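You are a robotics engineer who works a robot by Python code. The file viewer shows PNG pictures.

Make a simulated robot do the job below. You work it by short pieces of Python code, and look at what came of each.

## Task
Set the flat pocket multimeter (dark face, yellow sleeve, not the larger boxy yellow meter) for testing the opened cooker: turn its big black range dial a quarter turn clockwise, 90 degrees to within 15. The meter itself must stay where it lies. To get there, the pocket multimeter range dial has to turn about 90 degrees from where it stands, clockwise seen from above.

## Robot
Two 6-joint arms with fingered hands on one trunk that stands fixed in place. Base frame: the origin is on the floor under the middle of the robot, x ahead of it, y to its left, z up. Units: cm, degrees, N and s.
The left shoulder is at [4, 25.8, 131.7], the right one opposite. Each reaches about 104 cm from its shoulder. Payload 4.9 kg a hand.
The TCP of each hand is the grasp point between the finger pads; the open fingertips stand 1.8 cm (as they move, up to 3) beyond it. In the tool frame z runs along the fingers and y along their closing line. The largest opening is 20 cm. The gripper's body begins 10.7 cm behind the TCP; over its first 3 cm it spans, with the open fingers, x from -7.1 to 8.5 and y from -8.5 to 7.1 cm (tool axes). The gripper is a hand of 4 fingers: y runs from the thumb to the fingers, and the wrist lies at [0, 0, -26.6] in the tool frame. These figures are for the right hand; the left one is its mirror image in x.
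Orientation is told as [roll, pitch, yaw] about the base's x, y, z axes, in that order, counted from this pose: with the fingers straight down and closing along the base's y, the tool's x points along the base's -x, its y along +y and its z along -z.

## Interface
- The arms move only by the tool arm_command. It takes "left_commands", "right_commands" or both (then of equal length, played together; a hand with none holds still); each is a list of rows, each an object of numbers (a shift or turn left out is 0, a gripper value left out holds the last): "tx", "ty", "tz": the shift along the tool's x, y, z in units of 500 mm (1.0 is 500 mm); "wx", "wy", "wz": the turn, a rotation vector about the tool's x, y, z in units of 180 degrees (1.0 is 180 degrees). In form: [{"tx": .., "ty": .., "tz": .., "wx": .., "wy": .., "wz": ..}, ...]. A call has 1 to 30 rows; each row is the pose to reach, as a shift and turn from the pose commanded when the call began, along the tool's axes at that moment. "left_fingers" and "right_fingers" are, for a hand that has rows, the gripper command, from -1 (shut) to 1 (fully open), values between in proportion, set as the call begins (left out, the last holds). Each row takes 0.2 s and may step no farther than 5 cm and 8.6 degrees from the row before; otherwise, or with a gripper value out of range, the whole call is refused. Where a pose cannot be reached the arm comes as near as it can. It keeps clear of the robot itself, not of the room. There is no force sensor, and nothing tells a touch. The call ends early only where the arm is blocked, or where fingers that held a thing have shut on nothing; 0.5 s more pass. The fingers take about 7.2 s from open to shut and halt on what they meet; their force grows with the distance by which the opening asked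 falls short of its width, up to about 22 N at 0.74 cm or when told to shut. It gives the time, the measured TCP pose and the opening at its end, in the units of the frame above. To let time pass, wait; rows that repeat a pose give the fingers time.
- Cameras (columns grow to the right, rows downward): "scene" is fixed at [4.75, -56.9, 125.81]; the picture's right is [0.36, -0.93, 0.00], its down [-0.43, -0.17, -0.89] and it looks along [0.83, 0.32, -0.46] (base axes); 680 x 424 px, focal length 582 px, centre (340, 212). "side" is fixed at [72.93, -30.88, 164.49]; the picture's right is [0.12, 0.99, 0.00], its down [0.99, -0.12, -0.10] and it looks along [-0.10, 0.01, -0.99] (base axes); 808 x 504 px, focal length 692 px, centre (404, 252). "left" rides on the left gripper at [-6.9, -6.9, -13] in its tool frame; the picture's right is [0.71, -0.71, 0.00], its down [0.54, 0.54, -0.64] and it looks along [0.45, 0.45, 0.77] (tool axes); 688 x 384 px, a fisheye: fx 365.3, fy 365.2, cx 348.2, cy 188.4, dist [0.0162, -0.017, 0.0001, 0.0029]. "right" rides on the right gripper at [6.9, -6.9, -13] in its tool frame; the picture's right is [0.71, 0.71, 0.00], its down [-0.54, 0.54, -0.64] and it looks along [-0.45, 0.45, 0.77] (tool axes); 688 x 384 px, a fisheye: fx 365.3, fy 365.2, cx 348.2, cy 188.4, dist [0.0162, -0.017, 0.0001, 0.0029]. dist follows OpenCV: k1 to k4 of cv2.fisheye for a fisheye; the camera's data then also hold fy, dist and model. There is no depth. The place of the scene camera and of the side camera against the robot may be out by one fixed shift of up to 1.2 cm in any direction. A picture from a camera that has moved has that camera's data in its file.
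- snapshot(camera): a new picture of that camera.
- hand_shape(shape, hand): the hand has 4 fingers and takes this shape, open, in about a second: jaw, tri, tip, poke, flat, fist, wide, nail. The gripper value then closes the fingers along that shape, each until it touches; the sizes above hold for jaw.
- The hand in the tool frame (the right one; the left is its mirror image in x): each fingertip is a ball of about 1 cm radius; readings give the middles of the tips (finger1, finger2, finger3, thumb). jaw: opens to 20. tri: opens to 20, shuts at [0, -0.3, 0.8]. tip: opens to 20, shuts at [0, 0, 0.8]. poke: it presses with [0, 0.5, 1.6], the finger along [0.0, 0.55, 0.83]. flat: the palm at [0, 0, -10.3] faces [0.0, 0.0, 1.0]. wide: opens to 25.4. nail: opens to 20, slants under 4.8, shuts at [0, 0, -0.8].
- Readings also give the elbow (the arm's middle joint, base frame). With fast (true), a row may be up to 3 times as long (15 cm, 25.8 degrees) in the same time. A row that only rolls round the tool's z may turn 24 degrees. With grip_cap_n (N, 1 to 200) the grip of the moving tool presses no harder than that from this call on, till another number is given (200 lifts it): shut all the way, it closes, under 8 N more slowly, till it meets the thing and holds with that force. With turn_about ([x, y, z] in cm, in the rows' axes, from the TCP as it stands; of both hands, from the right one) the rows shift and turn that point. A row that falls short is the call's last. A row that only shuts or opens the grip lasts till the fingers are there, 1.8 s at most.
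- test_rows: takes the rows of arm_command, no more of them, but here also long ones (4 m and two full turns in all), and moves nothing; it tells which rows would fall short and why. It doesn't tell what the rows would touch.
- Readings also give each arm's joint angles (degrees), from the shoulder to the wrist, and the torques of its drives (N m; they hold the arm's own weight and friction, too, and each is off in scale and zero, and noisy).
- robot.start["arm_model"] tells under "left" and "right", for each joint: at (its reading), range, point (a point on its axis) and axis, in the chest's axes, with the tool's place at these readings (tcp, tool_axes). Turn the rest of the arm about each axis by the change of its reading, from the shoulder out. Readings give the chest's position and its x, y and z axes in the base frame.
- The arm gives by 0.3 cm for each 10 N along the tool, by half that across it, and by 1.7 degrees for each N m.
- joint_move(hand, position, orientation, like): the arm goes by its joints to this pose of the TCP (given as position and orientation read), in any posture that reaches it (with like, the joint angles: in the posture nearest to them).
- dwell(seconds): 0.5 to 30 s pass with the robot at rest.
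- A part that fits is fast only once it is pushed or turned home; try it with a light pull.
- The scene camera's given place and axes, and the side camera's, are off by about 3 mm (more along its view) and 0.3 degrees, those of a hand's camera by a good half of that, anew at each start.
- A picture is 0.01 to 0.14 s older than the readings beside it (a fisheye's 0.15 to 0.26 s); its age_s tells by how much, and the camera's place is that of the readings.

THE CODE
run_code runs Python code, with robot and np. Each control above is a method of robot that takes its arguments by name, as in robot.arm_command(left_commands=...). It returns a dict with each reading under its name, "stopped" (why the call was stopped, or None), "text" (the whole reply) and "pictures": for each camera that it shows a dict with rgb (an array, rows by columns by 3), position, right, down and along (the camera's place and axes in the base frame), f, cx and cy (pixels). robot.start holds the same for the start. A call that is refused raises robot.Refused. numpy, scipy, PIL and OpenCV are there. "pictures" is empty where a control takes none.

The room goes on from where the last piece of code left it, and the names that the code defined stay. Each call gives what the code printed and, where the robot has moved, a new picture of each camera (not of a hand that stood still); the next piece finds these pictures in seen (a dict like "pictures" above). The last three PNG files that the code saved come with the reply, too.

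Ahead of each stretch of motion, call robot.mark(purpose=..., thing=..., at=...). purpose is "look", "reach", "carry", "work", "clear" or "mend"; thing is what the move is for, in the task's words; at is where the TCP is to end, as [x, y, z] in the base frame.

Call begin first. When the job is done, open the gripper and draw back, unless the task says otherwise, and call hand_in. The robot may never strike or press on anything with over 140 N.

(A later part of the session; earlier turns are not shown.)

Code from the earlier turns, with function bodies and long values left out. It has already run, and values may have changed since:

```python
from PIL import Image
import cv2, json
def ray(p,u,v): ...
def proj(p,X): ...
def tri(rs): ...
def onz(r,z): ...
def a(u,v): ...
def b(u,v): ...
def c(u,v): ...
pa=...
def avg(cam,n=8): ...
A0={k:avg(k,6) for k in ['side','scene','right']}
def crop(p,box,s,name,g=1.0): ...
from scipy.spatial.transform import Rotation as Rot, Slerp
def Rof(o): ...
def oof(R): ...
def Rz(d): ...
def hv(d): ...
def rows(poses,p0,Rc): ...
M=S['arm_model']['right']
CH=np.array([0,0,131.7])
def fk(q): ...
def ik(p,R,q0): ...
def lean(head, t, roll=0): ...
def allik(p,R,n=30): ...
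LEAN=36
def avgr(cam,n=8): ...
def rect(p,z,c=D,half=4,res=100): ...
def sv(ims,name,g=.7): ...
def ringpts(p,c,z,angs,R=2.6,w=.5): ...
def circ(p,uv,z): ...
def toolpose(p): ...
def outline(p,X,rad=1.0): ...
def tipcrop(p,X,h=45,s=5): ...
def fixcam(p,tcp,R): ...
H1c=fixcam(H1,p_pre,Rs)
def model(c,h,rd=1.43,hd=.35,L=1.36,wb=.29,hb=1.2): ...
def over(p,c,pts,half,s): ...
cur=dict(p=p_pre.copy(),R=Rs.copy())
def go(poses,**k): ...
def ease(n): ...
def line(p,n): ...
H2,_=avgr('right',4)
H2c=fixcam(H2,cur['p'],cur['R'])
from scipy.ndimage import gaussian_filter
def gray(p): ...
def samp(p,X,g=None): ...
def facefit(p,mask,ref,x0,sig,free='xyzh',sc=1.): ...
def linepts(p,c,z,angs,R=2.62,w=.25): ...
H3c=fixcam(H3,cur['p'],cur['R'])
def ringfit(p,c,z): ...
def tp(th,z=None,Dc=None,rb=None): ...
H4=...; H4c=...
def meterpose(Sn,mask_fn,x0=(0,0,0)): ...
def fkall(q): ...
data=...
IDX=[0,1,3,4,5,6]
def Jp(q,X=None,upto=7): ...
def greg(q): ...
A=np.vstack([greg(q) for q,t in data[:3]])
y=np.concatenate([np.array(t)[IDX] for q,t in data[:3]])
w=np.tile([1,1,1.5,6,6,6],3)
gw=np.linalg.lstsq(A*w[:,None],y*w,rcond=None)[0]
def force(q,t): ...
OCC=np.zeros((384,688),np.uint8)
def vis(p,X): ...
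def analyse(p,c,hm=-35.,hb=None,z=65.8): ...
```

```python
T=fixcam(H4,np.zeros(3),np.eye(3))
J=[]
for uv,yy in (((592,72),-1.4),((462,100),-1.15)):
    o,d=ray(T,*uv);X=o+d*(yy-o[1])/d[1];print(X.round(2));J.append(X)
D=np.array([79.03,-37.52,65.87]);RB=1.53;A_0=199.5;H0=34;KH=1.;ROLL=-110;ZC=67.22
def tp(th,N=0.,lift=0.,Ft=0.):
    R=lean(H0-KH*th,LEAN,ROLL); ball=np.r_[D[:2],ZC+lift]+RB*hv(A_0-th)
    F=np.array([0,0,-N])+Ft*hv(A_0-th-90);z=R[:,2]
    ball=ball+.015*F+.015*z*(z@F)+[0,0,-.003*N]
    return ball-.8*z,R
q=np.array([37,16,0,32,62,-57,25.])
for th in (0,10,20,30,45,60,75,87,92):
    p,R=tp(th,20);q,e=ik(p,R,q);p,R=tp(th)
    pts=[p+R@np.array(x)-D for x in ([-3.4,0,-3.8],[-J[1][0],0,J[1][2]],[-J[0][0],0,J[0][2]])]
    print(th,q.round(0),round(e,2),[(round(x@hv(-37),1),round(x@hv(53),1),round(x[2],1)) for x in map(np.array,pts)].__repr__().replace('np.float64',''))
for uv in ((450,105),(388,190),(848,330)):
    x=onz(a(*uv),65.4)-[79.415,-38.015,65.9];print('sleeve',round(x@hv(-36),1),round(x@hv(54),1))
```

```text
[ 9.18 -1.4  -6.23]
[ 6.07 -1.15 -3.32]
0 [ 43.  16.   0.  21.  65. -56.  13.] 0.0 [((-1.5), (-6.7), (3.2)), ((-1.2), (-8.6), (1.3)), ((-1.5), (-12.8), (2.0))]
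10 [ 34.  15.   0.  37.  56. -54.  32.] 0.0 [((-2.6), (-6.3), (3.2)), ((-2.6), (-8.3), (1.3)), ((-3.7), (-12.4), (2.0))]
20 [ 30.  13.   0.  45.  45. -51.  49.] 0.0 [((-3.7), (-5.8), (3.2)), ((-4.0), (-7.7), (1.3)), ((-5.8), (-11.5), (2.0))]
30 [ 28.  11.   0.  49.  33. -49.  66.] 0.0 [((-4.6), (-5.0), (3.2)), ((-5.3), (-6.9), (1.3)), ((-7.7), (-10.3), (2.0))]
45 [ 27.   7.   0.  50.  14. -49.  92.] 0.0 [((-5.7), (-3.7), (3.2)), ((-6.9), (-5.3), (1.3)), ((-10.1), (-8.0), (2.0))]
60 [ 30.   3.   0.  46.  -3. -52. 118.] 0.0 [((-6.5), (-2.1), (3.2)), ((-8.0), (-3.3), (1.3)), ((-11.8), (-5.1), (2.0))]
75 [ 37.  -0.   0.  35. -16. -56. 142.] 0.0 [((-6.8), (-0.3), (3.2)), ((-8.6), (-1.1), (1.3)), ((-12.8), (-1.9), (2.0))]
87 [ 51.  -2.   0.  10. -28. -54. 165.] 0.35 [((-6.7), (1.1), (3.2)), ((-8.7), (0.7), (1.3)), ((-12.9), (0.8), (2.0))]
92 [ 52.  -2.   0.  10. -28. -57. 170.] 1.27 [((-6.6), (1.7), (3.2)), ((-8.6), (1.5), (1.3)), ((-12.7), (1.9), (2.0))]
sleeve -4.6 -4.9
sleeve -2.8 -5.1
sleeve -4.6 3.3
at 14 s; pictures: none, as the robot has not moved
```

```python
H0=33.5;KH=81/87;KR=7.5/87;A_0=200.5;RB=1.53
def tp(th,N=0.,lift=0.,Ft=0.):
    R=lean(H0-KH*th,LEAN+1,ROLL+KR*th); ball=np.r_[D[:2],ZC+lift]+RB*hv(A_0-th)
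    F=np.array([0,0,-N])+Ft*hv(A_0-th-90);z=R[:,2]
    ball=ball+.015*F+.015*z*(z@F)+[0,0,-.003*N]
    return ball-.8*z,R
bA=cur['p']+.8*cur['R'][:,2]+[0,0,.45]+.2*hv(230); pB,RBm=tp(0,lift=.15); bB=pB+.8*RBm[:,2]+.05*hv(230)
sl=Slerp([0,1],Rot.from_matrix([cur['R'],RBm]))
poses=[(bA-.8*cur['R'][:,2],cur['R'])]
for k in ease(7):
    R=sl(min(k,1)).as_matrix();poses.append((bA+(bB-bA)*k+[0,0,.15*np.sin(np.pi*k)]-.8*R[:,2],R))
poses+=[tp(0,6),tp(0,14),tp(0,18)]
robot.mark(purpose="mend",thing="pocket multimeter range dial",at=poses[-1][0].round(1).tolist())
r=go(poses)
def check(r,hb,name='a.png'):
    force(r['right_joint angles'],r['right_joint torques'])
    H,_=avgr('right',4);Hc=fixcam(H,cur['p'],cur['R']);print('defl',(toolpose(H)[0]-cur['p']).round(2),(np.array(r['right_position'])-cur['p']).round(2))
    o=analyse(Hc,D[:2]+.1*hv(10)[:2],hm=-37.5,hb=hb,z=65.45);print(o)
    rel=cur['p']+.8*cur['R'][:,2]-o['c'];print('ball rel R,ang,h',np.hypot(*rel[:2]).round(2),(np.degrees(np.arctan2(rel[1],rel[0]))%360).round(1),rel[2].round(2),'turned',round(1.7-(o['mark']-o['meter']),1))
    Image.fromarray(over(Hc,o['c'],np.vstack([model(o['c'],o['mark']),[o['c']+2.59*hv(a) for a in range(0,360,6)]]),70,6)).save(name)
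    return Hc,o
H5c,o=check(r,-39)
```

```text
stopped None cmd [ 77.3  -38.25  67.36] [  14.5   34.4 -122. ]
  position [77.21, -38.3, 67.72]
  orientation [14.7, 34.6, -121.8]
  fingertips [[3.35, 0.01, -3.74], [-0.03, 3.36, -3.82], [-3.4, -0.05, -3.79], [-0.07, 0.29, 0.6]]
  joint angles [41.2, 16.6, 0.0, 24.5, 66.8, -56.4, 13.8]
  joint torques [23.51, 6.09, -0.61, 8.42, 0.44, 0.75, 0.07]
res [-3.06 -0.68 -1.95 -0.36  0.2   0.07] force by hand [ 3.6  0.1 -6.8] Jz [ 0.74  0.09  0.46  0.12  0.08 -0.  ]
defl [-0.09 -0.25  0.24] [-0.09 -0.05  0.36]
{'c': array([ 79.26, -37.25,  65.57]), 'e': np.float64(0.011), 'meter': np.float64(-38.3), 'mark': np.float64(-35.9)}
ball rel R,ang,h 1.72 205.3 1.15 turned -0.7
at 16 s; pictures: scene, right, side, a.png
```

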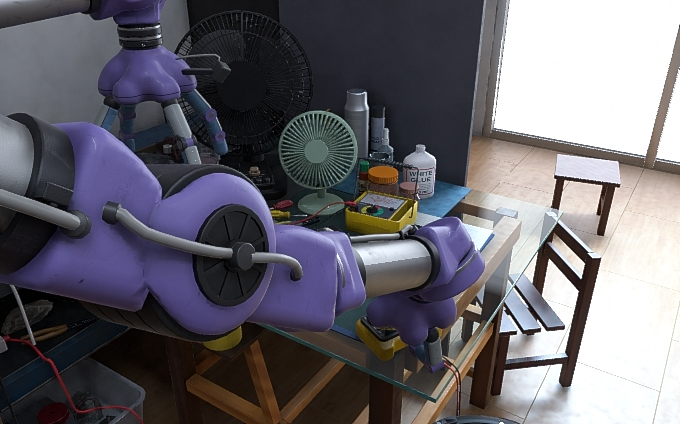

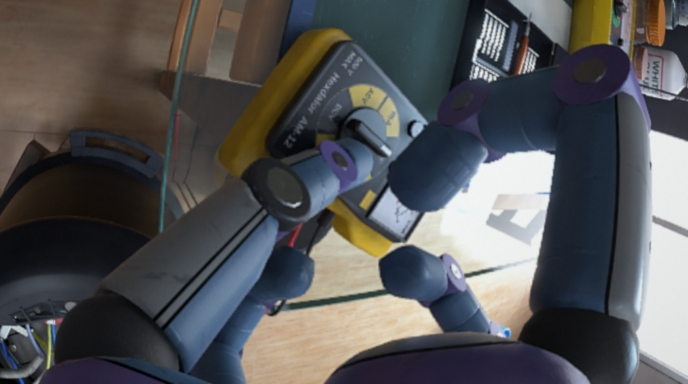

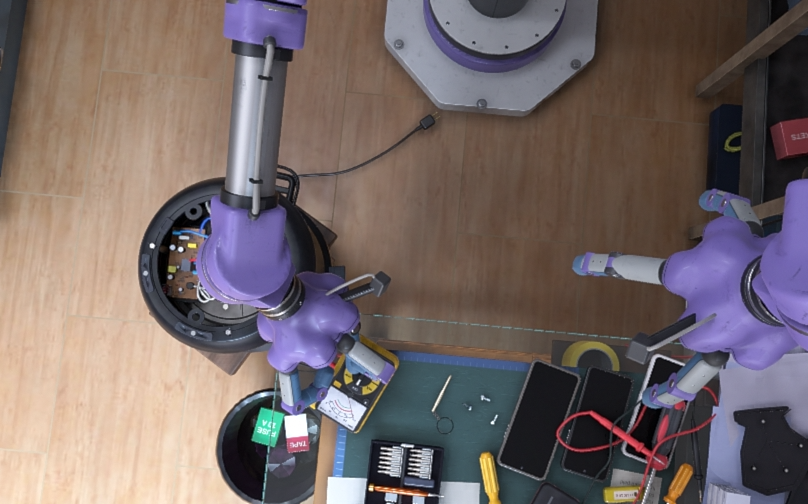

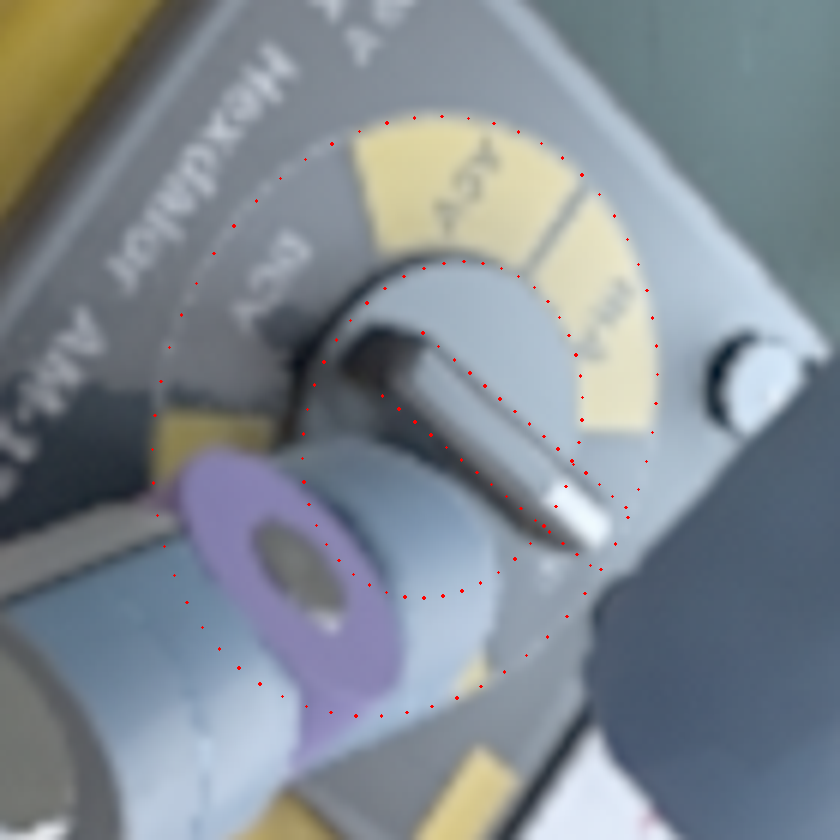

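```python
S5,_=avgr('side',6)
sv([rect(A0['side'],65.9,[80.4,-39.0],9,35),rect(S5,65.9,[80.4,-39.0],9,35)],'a.png')
print(meterpose(S5,lambda u,v:(u>3)&(u<7.5)&(v<2.5)&(v>-1.5)))
print(r['text'])
crop(H5c,(180,20,480,320),3,'b.png',.6)
Sc5,_=avgr('scene',4);crop(Sc5,(330,260,480,390),6,'c.png',.6)
```

```text
(array([ 0.37,  0.34, -1.72,  0.97, -5.63]), np.float64(6.8))
time: 16.3
left_position: [73.62, -0.85, 90.63]
left_orientation: [-0.1, 0.0, -25.5]
left_gripper_width: 19.98
left_shape: jaw
left_fingertips: [[-11.04, 0.03, 0.8], [-0.01, 10.99, 0.76], [11.03, 0.0, 0.78], [-0.02, -11.01, 0.79]]
left_joint angles: [60.9, -21.4, 0.0, 31.3, 28.0, -115.1, 120.9]
left_joint torques: [29.91, -4.81, -0.74, 13.4, 0.29, 0.33, -0.18]
left_elbow: [35.92, 11.94, 117.76]
right_position: [77.21, -38.3, 67.72]
right_orientation: [14.7, 34.6, -121.8]
right_gripper_width: 0.03
right_shape: poke
right_fingertips: [[3.35, 0.01, -3.74], [-0.03, 3.36, -3.82], [-3.4, -0.05, -3.79], [-0.07, 0.29, 0.6]]
right_joint angles: [41.2, 16.6, 0.0, 24.5, 66.8, -56.4, 13.8]
right_joint torques: [23.51, 6.09, -0.61, 8.42, 0.44, 0.75, 0.07]
right_elbow: [30.41, -36.31, 107.14]
right joints allow a turn about the tool's z of: [160.0, -180.0]
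chest position: [0.04, 0.03, 131.73]
chest axes: [[1.0, -0.0001, 0.0004], [0.0001, 1.0, -0.0001], [-0.0004, 0.0001, 1.0]]
at 16 s; pictures: a.png, b.png, c.png
```

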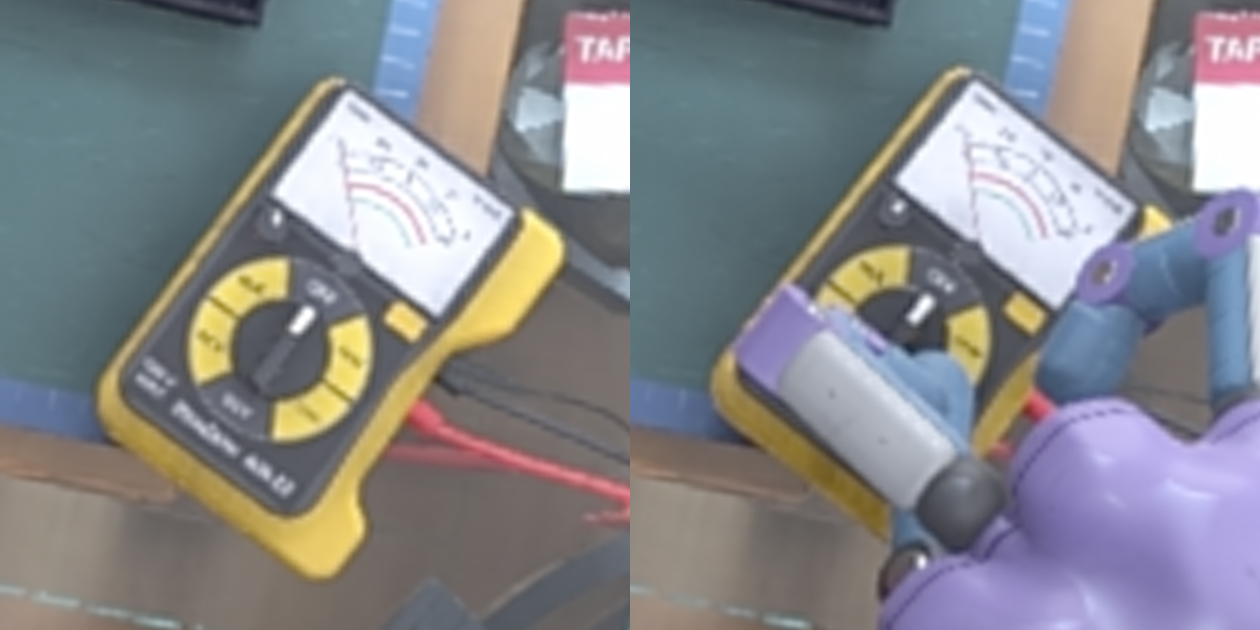

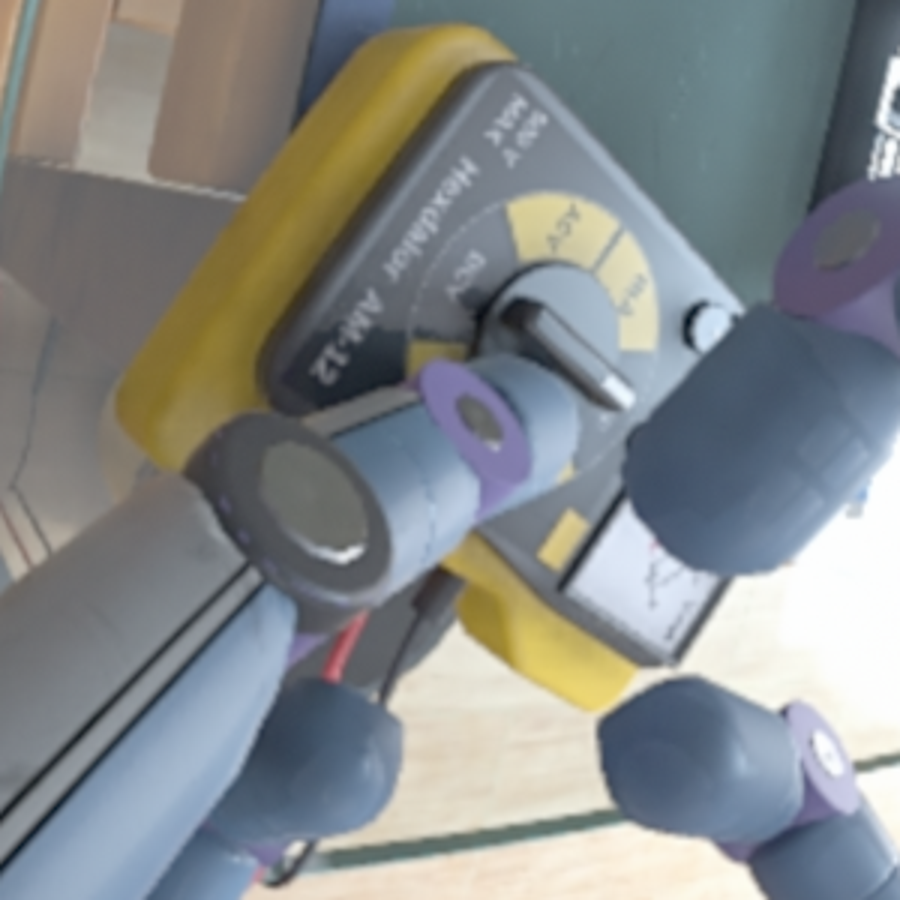

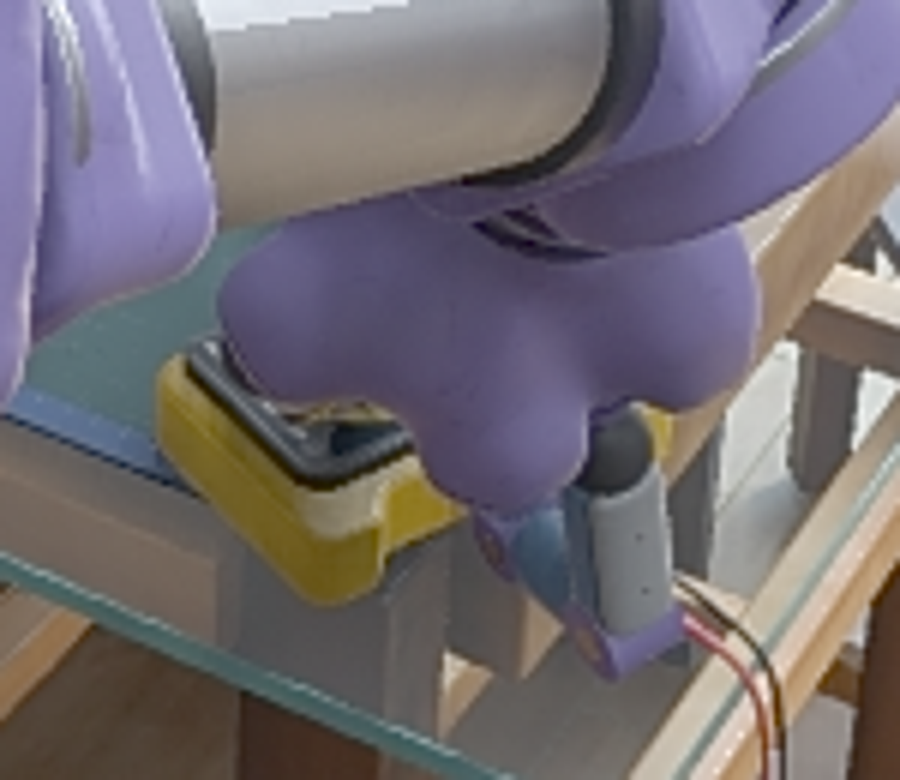

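```python
pn=cur['p']+[-.15,.22,-.45]
robot.mark(purpose="work",thing="pocket multimeter range dial",at=pn.round(1).tolist())
r=go(line(pn,4))
D=np.array([79.22,-37.36,65.87])
H6c,o=check(r,-37)
S6,_=avgr('side',4);print(meterpose(S6,lambda u,v:(u>3)&(u<7.5)&(v<2.5)&(v>-1.5),(.37,.34,-1.7)))
```

```text
stopped None cmd [ 77.15 -38.03  66.91] [  14.5   34.4 -122. ]
  position [77.44, -38.43, 67.56]
  orientation [14.8, 34.8, -121.8]
  fingertips [[3.35, 0.01, -3.74], [-0.03, 3.36, -3.82], [-3.4, -0.05, -3.79], [-0.07, 0.29, 0.6]]
  joint angles [41.9, 16.6, 0.0, 23.0, 67.2, -55.6, 12.5]
  joint torques [19.39, 2.44, -0.5, 6.58, -0.13, 0.59, -0.06]
res [-7.29 -4.28 -3.73 -0.93  0.06 -0.06] force by hand [  7.5   1.9 -15.6] Jz [ 0.74  0.09  0.46  0.12  0.08 -0.  ]
defl [ 0.1  -0.5   0.62] [ 0.29 -0.4   0.65]
{'c': array([ 81.11, -37.27,  62.92]), 'e': np.float64(0.109), 'meter': np.float64(-37.2), 'mark': np.float64(-59.2)}
ball rel R,ang,h 3.59 187.9 3.35 turned 23.7
(array([ 0.44,  0.34, -1.58,  0.97, -5.25]), np.float64(6.7))
at 18 s; pictures: scene, side, a.png
```

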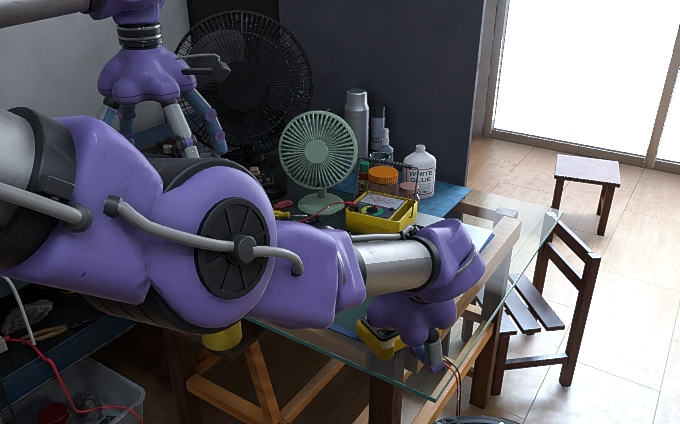

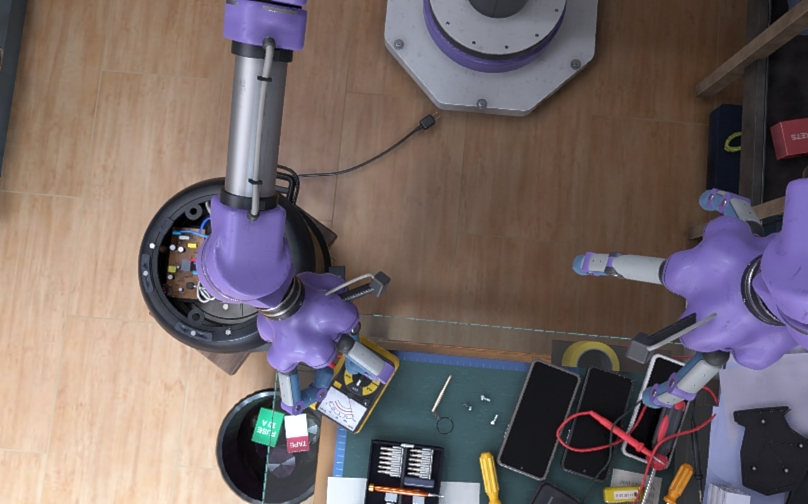

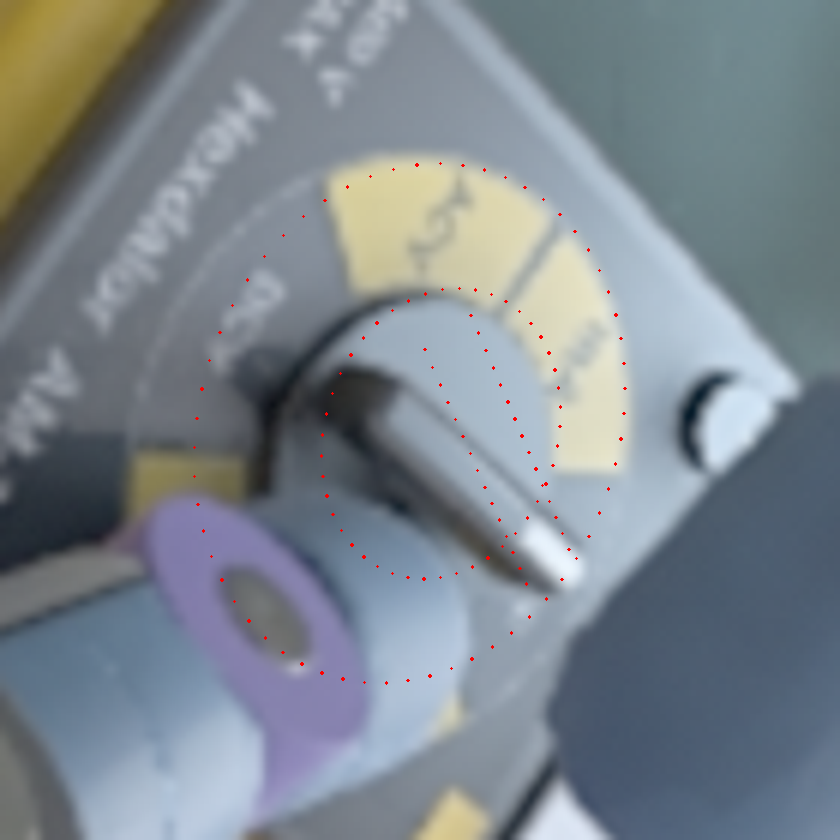

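```python
def guess(p,pref,cref):
    # the dial keeps about its place in the hand picture
    uv=proj(pref,cref)[0];o_,d=ray(p,*uv);return o_+d*np.linalg.norm(cref-pref['position'])
o5=analyse(H5c,[79.26,-37.25],hm=-38,hb=-37,z=65.57)
g_=guess(H6c,H5c,o5['c']);o6=analyse(H6c,g_,hm=-38,hb=-37,z=g_[2]);print(o5,o6)
q6=r['right_joint angles'];J6=Jp(q6);print(J6.round(3));res=np.array(r['right_joint torques'])[IDX]-greg(q6)@gw
w=np.array([1,1,1.5,6,6,6.])
for fx in (-2,0,2,4,6,8,10):
    f=np.linalg.lstsq(J6[:,1:]*w[:,None],(res-J6[:,0]*fx)*w,rcond=None)[0];print(fx,f.round(1),(res-J6@np.r_[fx,f]).round(2))
ims=[np.asarray(crop(p,(240,80,420,230),4,'/tmp/t.jpg',.6)) for p in (H3c,H4c,H5c,H6c)]
Image.fromarray(np.vstack([np.hstack(ims[:2]),np.hstack(ims[2:])])).save('a.png')
sv([rect(S5,66.9,[79.4,-38.0],5,60),rect(S6,66.9,[79.4,-38.0],5,60)],'b.png')
for q,t in data+[([41.2,16.6,0,24.5,66.8,-56.4,13.8],0),(q6,0)]: print(fk(q)[0].round(2))
```

```text
{'c': array([ 79.26, -37.25,  65.57]), 'e': np.float64(0.011), 'meter': np.float64(-38.3), 'mark': np.float64(-35.9)} {'c': array([ 79.15, -37.01,  65.2 ]), 'e': np.float64(0.011), 'meter': np.float64(-38.1), 'mark': np.float64(-35.7)}
[[ 0.648  0.     0.738]
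 [-0.083 -0.976  0.092]
 [ 0.391  0.024  0.459]
 [ 0.093  0.136  0.117]
 [ 0.194 -0.111  0.078]
 [-0.     0.    -0.   ]]
-2 [-0.1 -5.6] [-1.86 -3.99 -0.38 -0.08  0.88 -0.06]
0 [ 0.4 -7.7] [-1.59 -3.23 -0.2  -0.07  0.7  -0.06]
2 [ 0.8 -9.9] [-1.31 -2.46 -0.01 -0.06  0.52 -0.06]
4 [  1.2 -12. ] [-1.03 -1.7   0.18 -0.06  0.35 -0.06]
6 [  1.6 -14.1] [-0.75 -0.93  0.36 -0.05  0.17 -0.06]
8 [  2.  -16.3] [-0.47 -0.17  0.55 -0.04 -0.01 -0.06]
10 [  2.4 -18.4] [-0.2   0.6   0.74 -0.04 -0.18 -0.06]
[ 48.67 -55.36  99.94]
[ 77.4  -38.77  77.99]
[ 77.04 -38.44  69.6 ]
[ 77.12 -38.68  67.9 ]
[ 76.69 -37.63  67.66]
[ 77.31 -38.32  67.63]
[ 77.42 -38.44  67.52]
at 18 s; pictures: a.png, b.png
```

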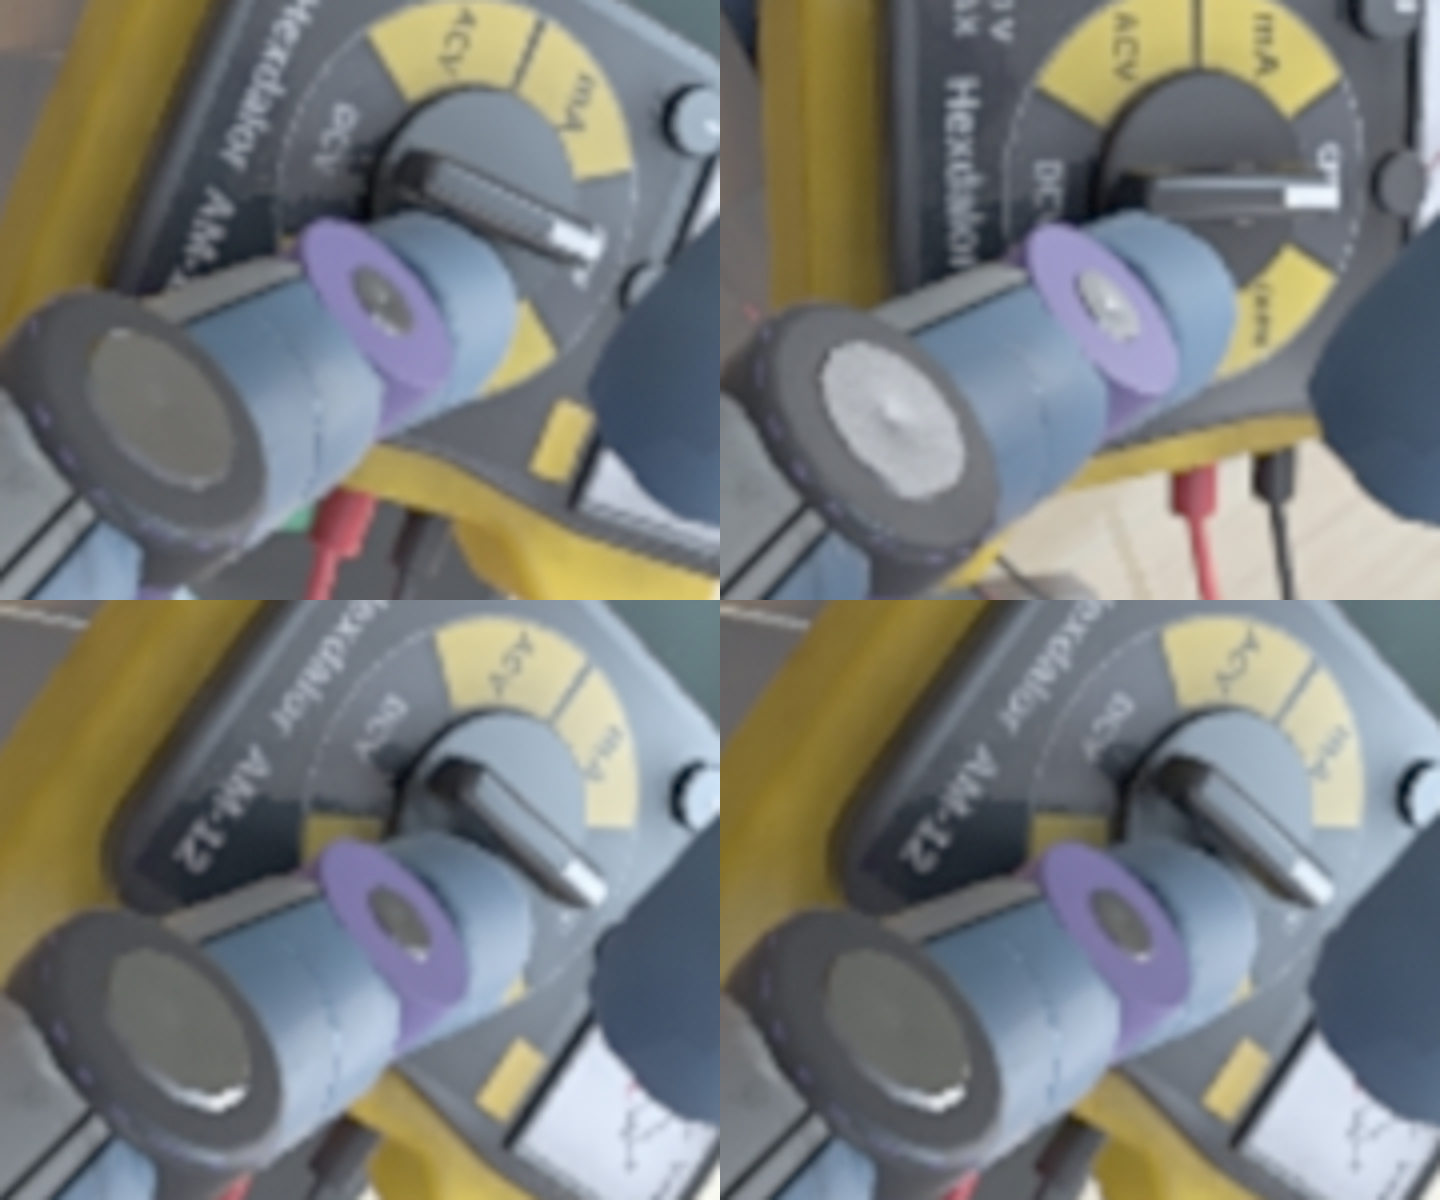

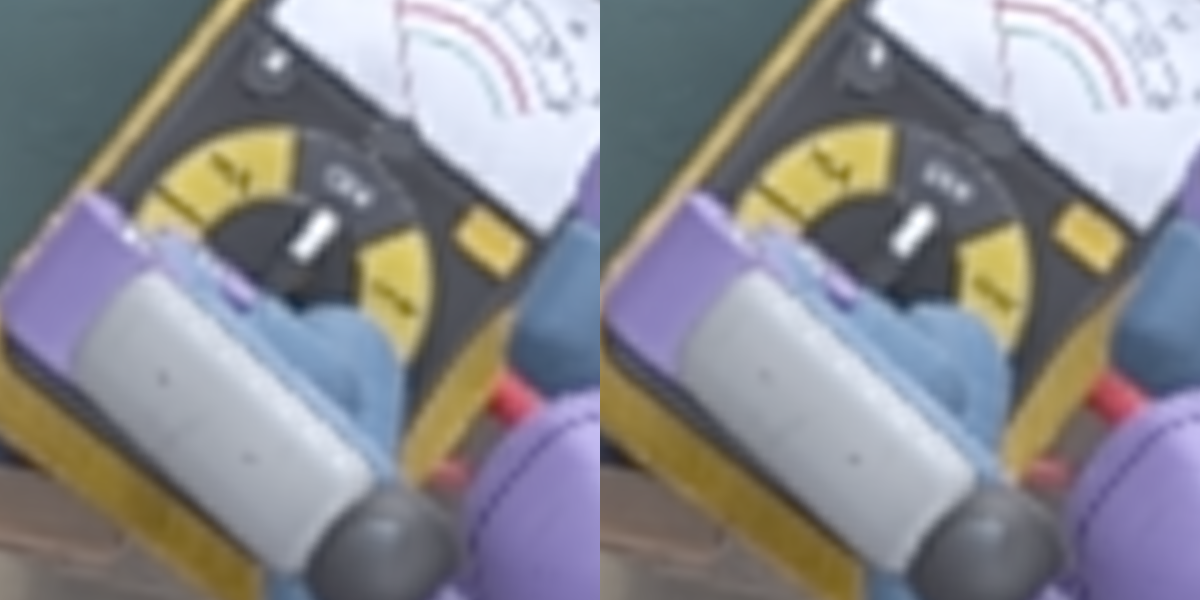

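```python
def Cmat(q,R):
    J=Jp(q)[:3];z=R[:,2];return .06*J.T@J+.0075*(np.eye(3)+np.outer(z,z))
qc=np.array(q6,float);F6=np.array([7.5,1.9,-15.6]);dl=-Cmat(qc,cur['R'])@F6;print(dl.round(2))
pref=cur['p']+dl;Rref=cur['R'].copy();AX=o6['c']+dl;TIP=np.array([-.1,.35,.58]);bref=pref+Rref@TIP
aref=np.degrees(np.arctan2(*(bref-AX)[1::-1]));print(AX,bref-AX,aref)
def tq(th,N=15,Ft=3.,Fb=1.):
    global qc
    R=Rz(-KH*th)@Rref@Rz(KR*th);ball=AX+Rz(-th)@(bref-AX);p=ball-R@TIP
    qc,e=ik(p,R,qc);assert e<.05,(th,e)
    F=np.array([0,0,-N])+Ft*hv(aref-th-90)+Fb*hv(218)
    return p+Cmat(qc,R)@F,R
allp=[tq(x) for x in np.linspace(0,92,20)];print(qc.round(0));qc=np.array(q6,float)
t=robot.test_rows(right_commands=rows(allp,cur['p'],cur['R']))['text'];print(t)
pa,_=tq(0,Ft=1);print((pa-cur['p']).round(2))
poses=[((cur['p']+pa)/2,Rref),(pa,Rref)]+[tq(30*k,Ft=min(3,1.5+.5*i)) for i,k in enumerate(ease(10))]
def check2(r,prev,oprev,hb):
    force(r['right_joint angles'],r['right_joint torques'])
    H,_=avgr('right',4);Hc=fixcam(H,cur['p'],cur['R']);print('defl',(toolpose(H)[0]-cur['p']).round(2),(np.array(r['right_position'])-cur['p']).round(2))
    g_=guess(Hc,prev,oprev['c']);best=None
    for dx,dy in ((0,0),(.2,0),(-.2,0),(0,.2),(0,-.2),(.2,.2),(-.2,.2),(.2,-.2),(-.2,-.2),(0,.4),(.4,0)):
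        try: o=analyse(Hc,g_+[dx,dy,0],hm=oprev['meter'],hb=hb,z=g_[2])
        except Exception as ex: continue
        if best is None or o['e']<best['e']: best=o
        if best['e']<.02: break
    o=best;print(o)
    rel=cur['p']+cur['R']@TIP-o['c'];print('ball rel R,ang,h',np.hypot(*rel[:2]).round(2),(np.degrees(np.arctan2(rel[1],rel[0]))%360).round(1),rel[2].round(2),'turned',round(1.7-(o['mark']-o['meter']),1))
    Image.fromarray(over(Hc,o['c'],np.vstack([model(o['c'],o['mark']),[o['c']+2.59*hv(a) for a in range(0,360,6)]]),70,6)).save('a.png')
    Sn,_=avgr('side',4);print('meter',meterpose(Sn,lambda u,v:(u>3.3)&(u<7.5)&(v<1.5)&(v>-2.5),(.4,.34,-1.7)))
    return Hc,o
if 'would fall short' not in t:
    robot.mark(purpose="work",thing="pocket multimeter range dial",at=allp[-1][0].round(1).tolist())
    r=go(poses);TH=30
    H7c,o7=check2(r,H6c,o6,-55)
```

```text
[ 0.22 -0.28  0.65]
[ 79.36773823 -37.28895846  65.84928863] [-1.48775485 -1.11870249  1.26497816] -143.05902741983354
Traceback (most recent call last):
  File "code25", line 13, in <module>
    allp=[tq(x) for x in np.linspace(0,92,20)];print(qc.round(0));qc=np.array(q6,float)
          ~~^^^
  File "code25", line 10, in tq
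    qc,e=ik(p,R,qc);assert e<.05,(th,e)
                           ^^^^^
AssertionError: (np.float64(92.0), np.float64(0.20385163512070423))
at 18 s; pictures: none, as the robot has not moved
```

```python
KH=78/90;KR=14/90
def tq(th,N=15,Ft=3.,Fr=2.):
    global qc
    R=Rz(-KH*th)@Rref@Rz(KR*th);ball=AX+Rz(-th)@(bref-AX);p=ball-R@TIP
    qc,e=ik(p,R,qc);assert e<.05,(th,e)
    F=np.array([0,0,-N])+Ft*hv(aref-th-90)-Fr*hv(aref-th)
    return p+Cmat(qc,R)@F,R
qc=np.array(q6,float)
allp=[tq(x) for x in np.linspace(0,92,20)];print(qc.round(0));qc=np.array(q6,float)
t=robot.test_rows(right_commands=rows(allp,cur['p'],cur['R']))['text'];print(t)
pa,_=tq(0,Ft=1);print((pa-cur['p']).round(2))
poses=[((cur['p']+pa)/2,Rref),(pa,Rref)]+[tq(30*k,Ft=min(3,1.5+.5*i)) for i,k in enumerate(ease(10))]
if 'would fall short' not in t:
    robot.mark(purpose="work",thing="pocket multimeter range dial",at=allp[-1][0].round(1).tolist())
    r=go(poses);TH=30
def check2(r,prev,oprev,hb):
    force(r['right_joint angles'],r['right_joint torques'])
    H,_=avgr('right',4);Hc=fixcam(H,cur['p'],cur['R']);print('defl',(toolpose(H)[0]-cur['p']).round(2),(np.array(r['right_position'])-cur['p']).round(2))
    g_=guess(Hc,prev,oprev['c']);best=None
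    for dx,dy in ((0,0),(.2,0),(-.2,0),(0,.2),(0,-.2),(.2,.2),(-.2,.2),(.2,-.2),(-.2,-.2),(0,.4),(.4,0)):
        try: o=analyse(Hc,g_+[dx,dy,0],hm=oprev['meter'],hb=hb,z=g_[2])
        except Exception as ex: continue
        if best is None or o['e']<best['e']: best=o
        if best['e']<.02: break
    o=best;print(o)
    rel=cur['p']+cur['R']@TIP-o['c'];print('ball rel R,ang,h',np.hypot(*rel[:2]).round(2),(np.degrees(np.arctan2(rel[1],rel[0]))%360).round(1),rel[2].round(2),'turned',round(1.7-(o['mark']-o['meter']),1))
    Image.fromarray(over(Hc,o['c'],np.vstack([model(o['c'],o['mark']),[o['c']+2.59*hv(a) for a in range(0,360,6)]]),70,6)).save('a.png')
    Sn,_=avgr('side',4);print('meter',meterpose(Sn,lambda u,v:(u>3.3)&(u<7.5)&(v<1.5)&(v>-2.5),(.4,.34,-1.7)))
    return Hc,o
H7c,o7=check2(r,H6c,o6,-55)
```

```text
[ 42.  -2.   0.  27. -23. -57. 167.]
every row is in reach
right fingertips at the last pose, as now bent (base frame): [[78.5, -35.3, 71.9], [74.1, -36.1, 70.1], [74.3, -31.9, 67.9], [78.0, -35.7, 66.4]]
[-0.26 -0.04 -0.2 ]
stopped None cmd [ 76.68 -36.95  66.69] [  11.3   35.5 -153.6]
  position [76.99, -37.08, 67.74]
  orientation [11.8, 36.1, -153.1]
  fingertips [[3.35, 0.01, -3.74], [-0.03, 3.36, -3.82], [-3.4, -0.05, -3.79], [0.02, -0.1, 0.87]]
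  joint angles [26.4, 11.9, 0.0, 50.3, 37.3, -48.3, 64.5]
  joint torques [12.86, 0.19, -0.66, 4.48, 0.39, -1.08, -0.03]
res [-10.69  -5.41  -7.01   0.1   -2.05  -0.03] force by hand [ -0.6   4.2 -13.4] Jz [ 0.73  0.1   0.53  0.04  0.14 -0.  ]
defl [ 0.24 -0.28  1.01] [ 0.31 -0.13  1.05]
{'c': array([ 79.11, -37.07,  64.87]), 'e': np.float64(0.021), 'meter': np.float64(-38.1), 'mark': np.float64(-93.1)}
ball rel R,ang,h 2.05 185.4 1.35 turned 56.7
meter (array([ 0.45,  0.4 , -1.41,  0.99,  1.87]), np.float64(4.2))
at 21 s; pictures: scene, right, side, a.png
```

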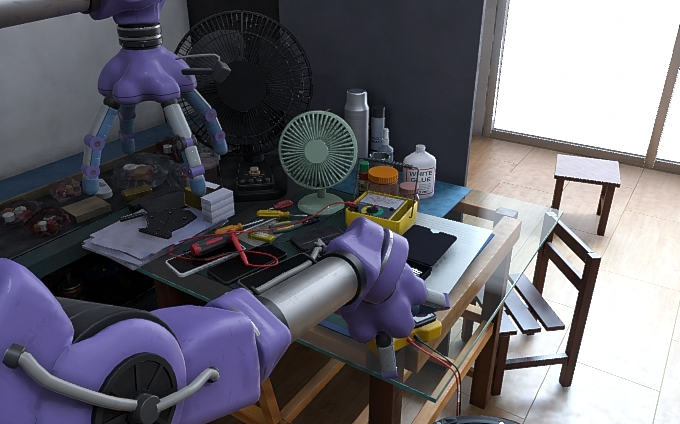

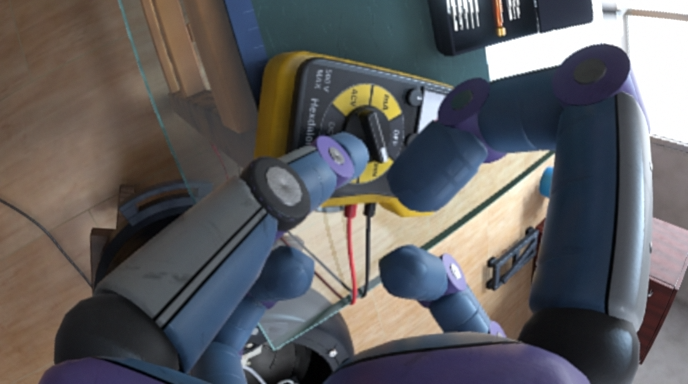

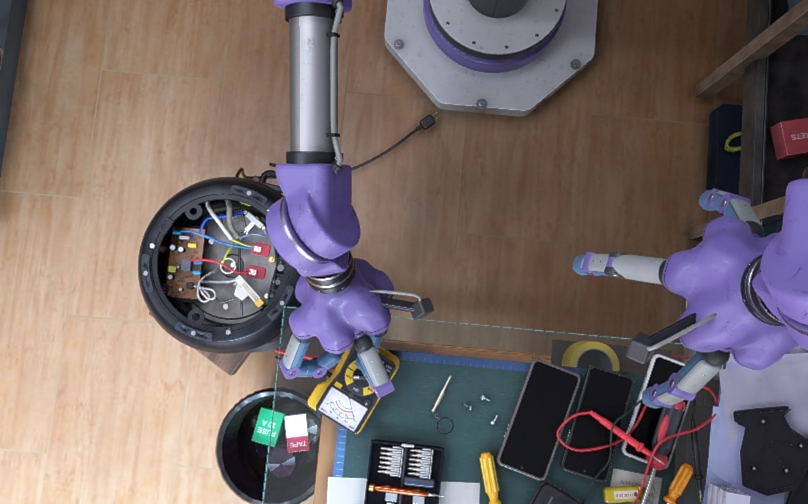

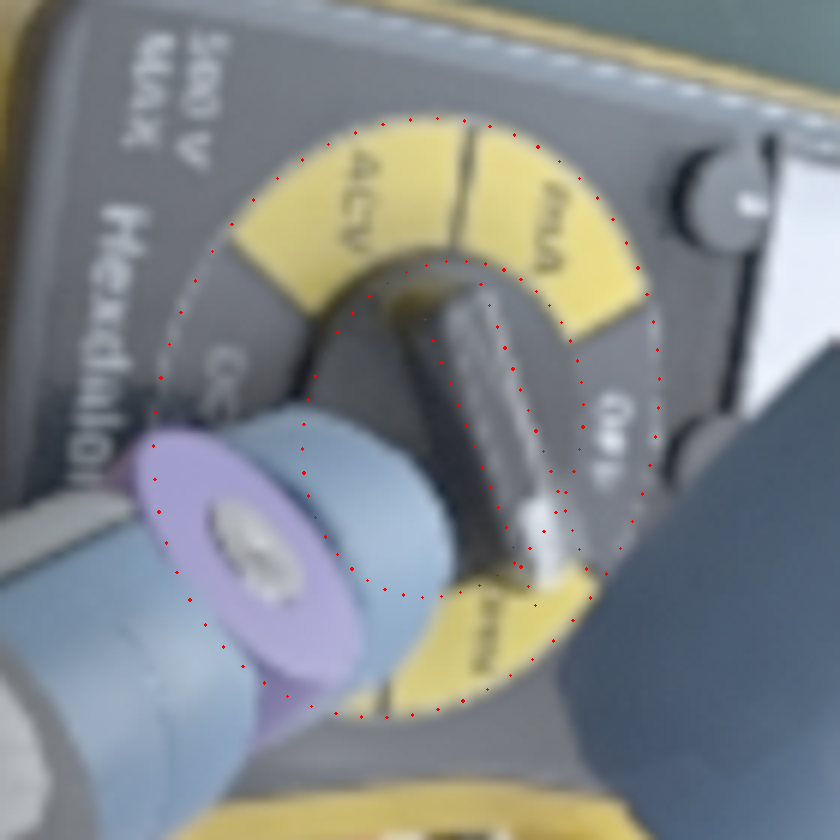

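```python
qc=np.array(r['right_joint angles'],float);Rn=cur['R'].copy();Cm=Cmat(qc,Rn)
F7=np.array([-.6,4.2,-13.4]);dl=-Cm@F7;print(dl.round(2))
pr=cur['p']+dl;AX=o7['c']+dl;TIP=np.array([0,0,.8]);print(AX,pr+Rn@TIP-AX)
back=np.array([-.45,-.40,0]);Fd=np.r_[5.0*back[:2]/np.linalg.norm(back),-10]
poses=[(pr+Cm@np.array([-1,0,-12.]),Rn),(pr+Cm@Fd,Rn),(pr+.5*back+Cm@Fd,Rn),(pr+back+Cm@Fd,Rn),(pr+back+.4*Cm@Fd,Rn),(pr+back+[0,0,.15],Rn)]
AX=np.r_[(AX+back)[:2],65.87]
hov=AX+1.72*hv(174)+.35*hv(84)+[0,0,1.75]-Rn@TIP
poses+=[(np.r_[(pr+back)[:2]*.7+hov[:2]*.3,hov[2]-.1],Rn),(hov,Rn)]
print(np.round([p-cur['p'] for p,_ in poses],2))
robot.mark(purpose="mend",thing="pocket multimeter",at=hov.round(1).tolist())
r=go(poses)
H8c,o8=check2(r,H7c,o7,-95)
```

```text
[ 0.48 -0.29  0.87]
[ 79.59029153 -37.3577846   65.74400105] [-1.95208199  0.18593317  1.18052691]
[[ 0.01 -0.25  0.09]
 [-0.05 -0.46  0.13]
 [-0.27 -0.66  0.13]
 [-0.5  -0.86  0.13]
 [-0.18 -0.76  0.58]
 [ 0.03 -0.69  1.02]
 [ 0.11 -0.59  1.47]
 [ 0.31 -0.35  1.57]]
stopped None cmd [ 76.99 -37.29  68.26] [  11.3   35.5 -153.6]
  position [77.02, -37.15, 68.25]
  orientation [11.3, 35.7, -153.4]
  fingertips [[3.35, 0.01, -3.74], [-0.03, 3.36, -3.82], [-3.4, -0.05, -3.79], [0.03, -0.18, 0.87]]
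  joint angles [26.5, 12.1, 0.0, 51.2, 37.8, -50.4, 65.6]
  joint torques [22.52, 6.04, -0.63, 12.16, 0.15, 0.86, -0.02]
res [-1.09  0.38  0.64 -0.14 -0.1  -0.02] force by hand [-1.7 -0.5  1.3] Jz [ 0.73  0.1   0.53  0.04  0.14 -0.  ]
defl [ 0.01 -0.12  0.03] [ 0.03  0.14 -0.01]
{'c': array([ 79.31, -37.26,  65.98]), 'e': np.float64(0.015), 'meter': np.float64(-38.2), 'mark': np.float64(-96.7)}
ball rel R,ang,h 1.84 179.1 1.64 turned 60.2
meter (array([ 0.41,  0.38, -1.56,  0.98,  2.03]), np.float64(4.1))
at 23 s; pictures: scene, right, side, a.png
```

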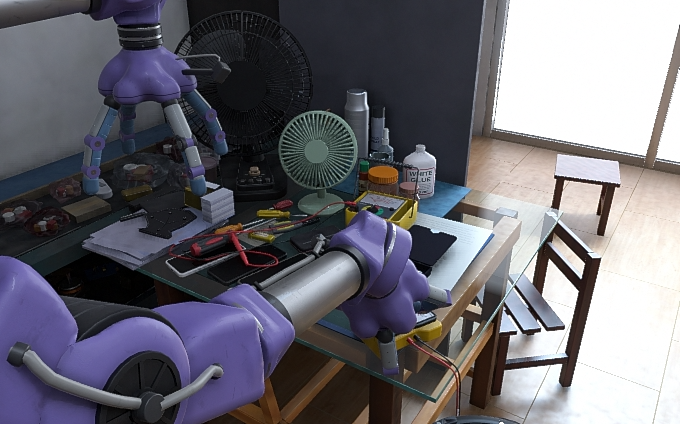

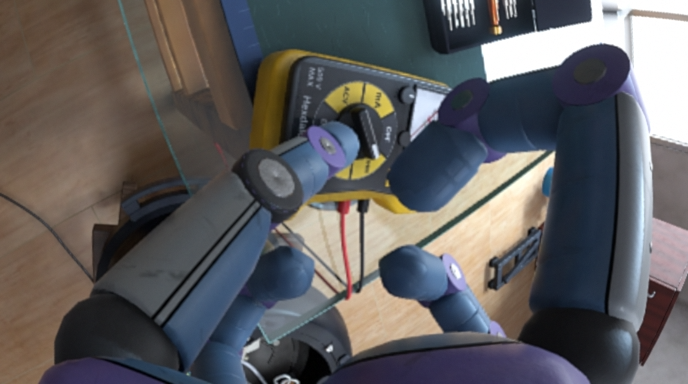

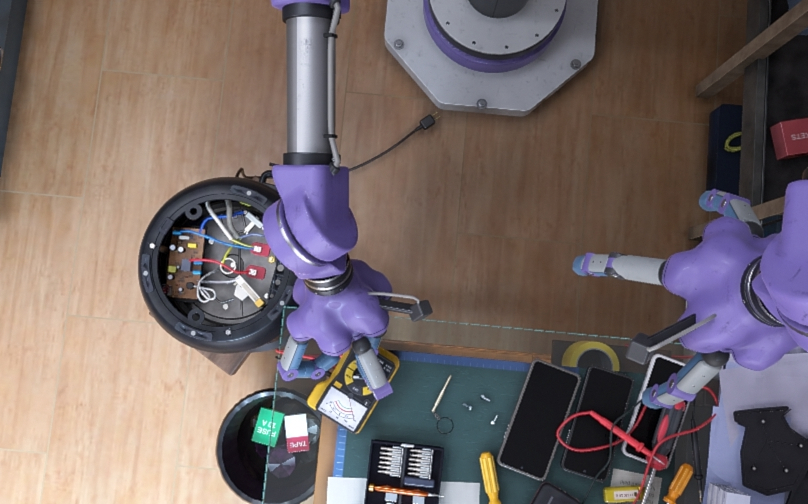

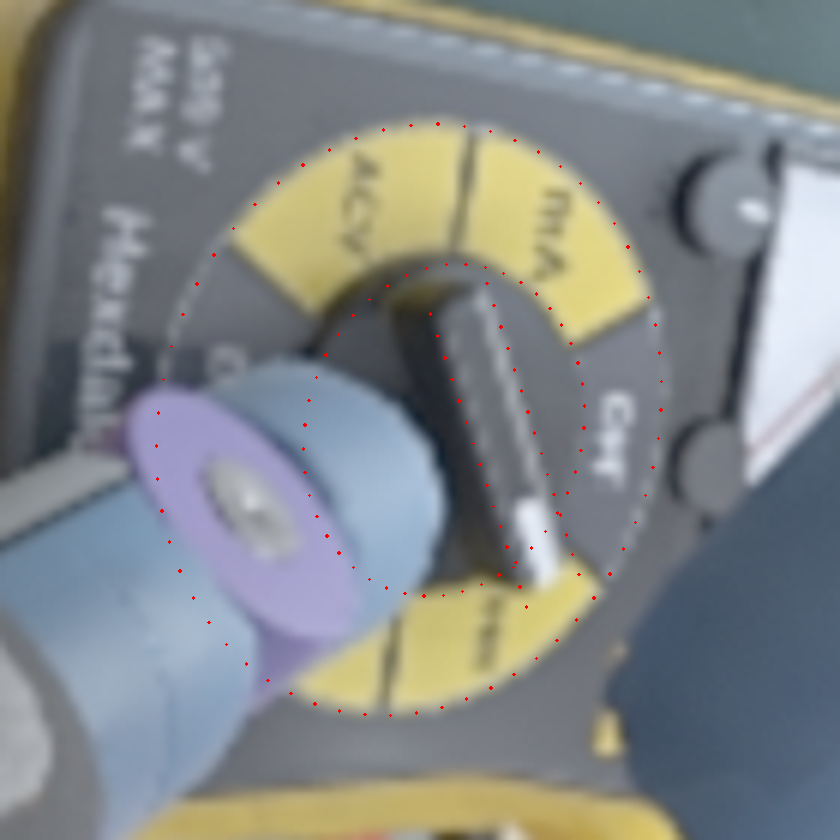

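```python
def purple(p):
    x=np.asarray(p['rgb'],float)[110:195,295:375];m=((x[...,0]-x[...,1])>2)&((x[...,2]-x[...,1])>14)
    n,l,st,ce=cv2.connectedComponentsWithStats(m.astype(np.uint8));i=1+np.argmax(st[1:,4])
    m=cv2.morphologyEx((l==i).astype(np.uint8),cv2.MORPH_CLOSE,np.ones((15,15),np.uint8));m=cv2.morphologyEx(m,cv2.MORPH_OPEN,cv2.getStructuringElement(cv2.MORPH_ELLIPSE,(13,13)))
    ys,xs=np.nonzero(m);return np.array([xs.mean()+295,ys.mean()+110]).round(1)
for p in (H1c,H2c,H3c,H4c,H5c,H6c,H7c,H8c): print(purple(p))
ims=[]
for p,tip in ((H2,[0,0,.8]),(H7c,[0,.08,.78]),(H8c,[0,-.55,1.0])):
    T=fixcam(dict(p,cx=348.7),np.zeros(3),np.eye(3));ims.append(tipcrop(T,np.array(tip,float)))
Image.fromarray(np.hstack(ims)).save('a.png')
```

```text
[333.4 155.9]
[333.2 155. ]
[333.7 156. ]
[333.3 154.4]
[337.7 160. ]
[338.1 160.8]
[333.1 154.3]
[325.4 146.2]
at 23 s; pictures: a.png
```

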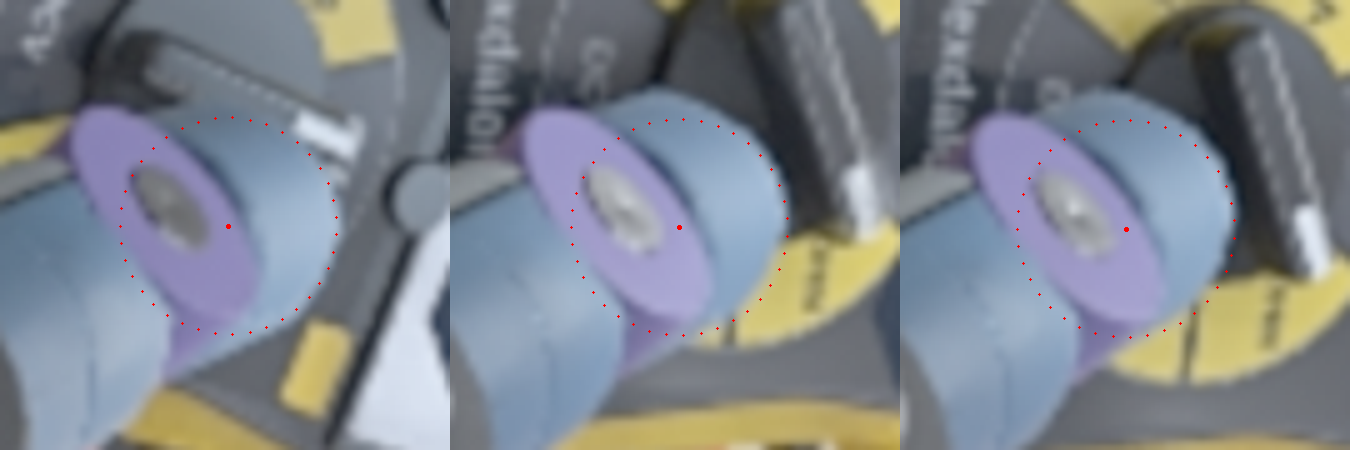

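```python
AX=np.array([79.32,-37.26,65.9]);seat=AX+1.42*hv(173.3)+.4*hv(83.3)+[0,0,1.33]
TIP=np.array([0,-.3,.93]);hov=seat+[0,0,.55]-Rn@TIP
robot.mark(purpose="reach",thing="pocket multimeter range dial",at=(seat-Rn@TIP).round(1).tolist())
p0=cur['p'].copy();print((hov-p0).round(2))
r=go([(p0+(hov-p0)*[kx,kx,kz],Rn) for kx,kz in ((.1,.7),(.5,1),(1,1))])
H9c,o9=check2(r,H8c,o8,-95);print(purple(H9c))
```

```text
[0.51 0.24 0.31]
stopped None cmd [ 77.5  -37.05  68.57] [  11.3   35.5 -153.6]
  position [77.66, -37.07, 68.41]
  orientation [11.3, 35.7, -153.4]
  fingertips [[3.35, 0.01, -3.74], [-0.03, 3.36, -3.82], [-3.4, -0.05, -3.79], [0.0, 0.0, 0.71]]
  joint angles [27.5, 11.9, 0.0, 50.4, 37.5, -50.4, 65.7]
  joint torques [21.91, 4.93, 0.0, 12.2, 0.17, 0.85, 0.04]
res [-2.06 -0.61  0.65 -0.12 -0.11  0.04] force by hand [-1.1  0.1  0.2] Jz [ 0.74  0.1   0.53  0.04  0.14 -0.  ]
defl [ 0.08 -0.07 -0.03] [ 0.16 -0.02 -0.16]
{'c': array([ 79.42, -37.17,  65.97]), 'e': np.float64(0.014), 'meter': np.float64(-38.1), 'mark': np.float64(-99.3)}
ball rel R,ang,h 1.54 162.1 1.81 turned 62.9
meter (array([ 0.41,  0.37, -1.43,  0.97,  3.26]), np.float64(5.6))
[332.1 153.8]
at 24 s; pictures: scene, right, side, a.png
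```

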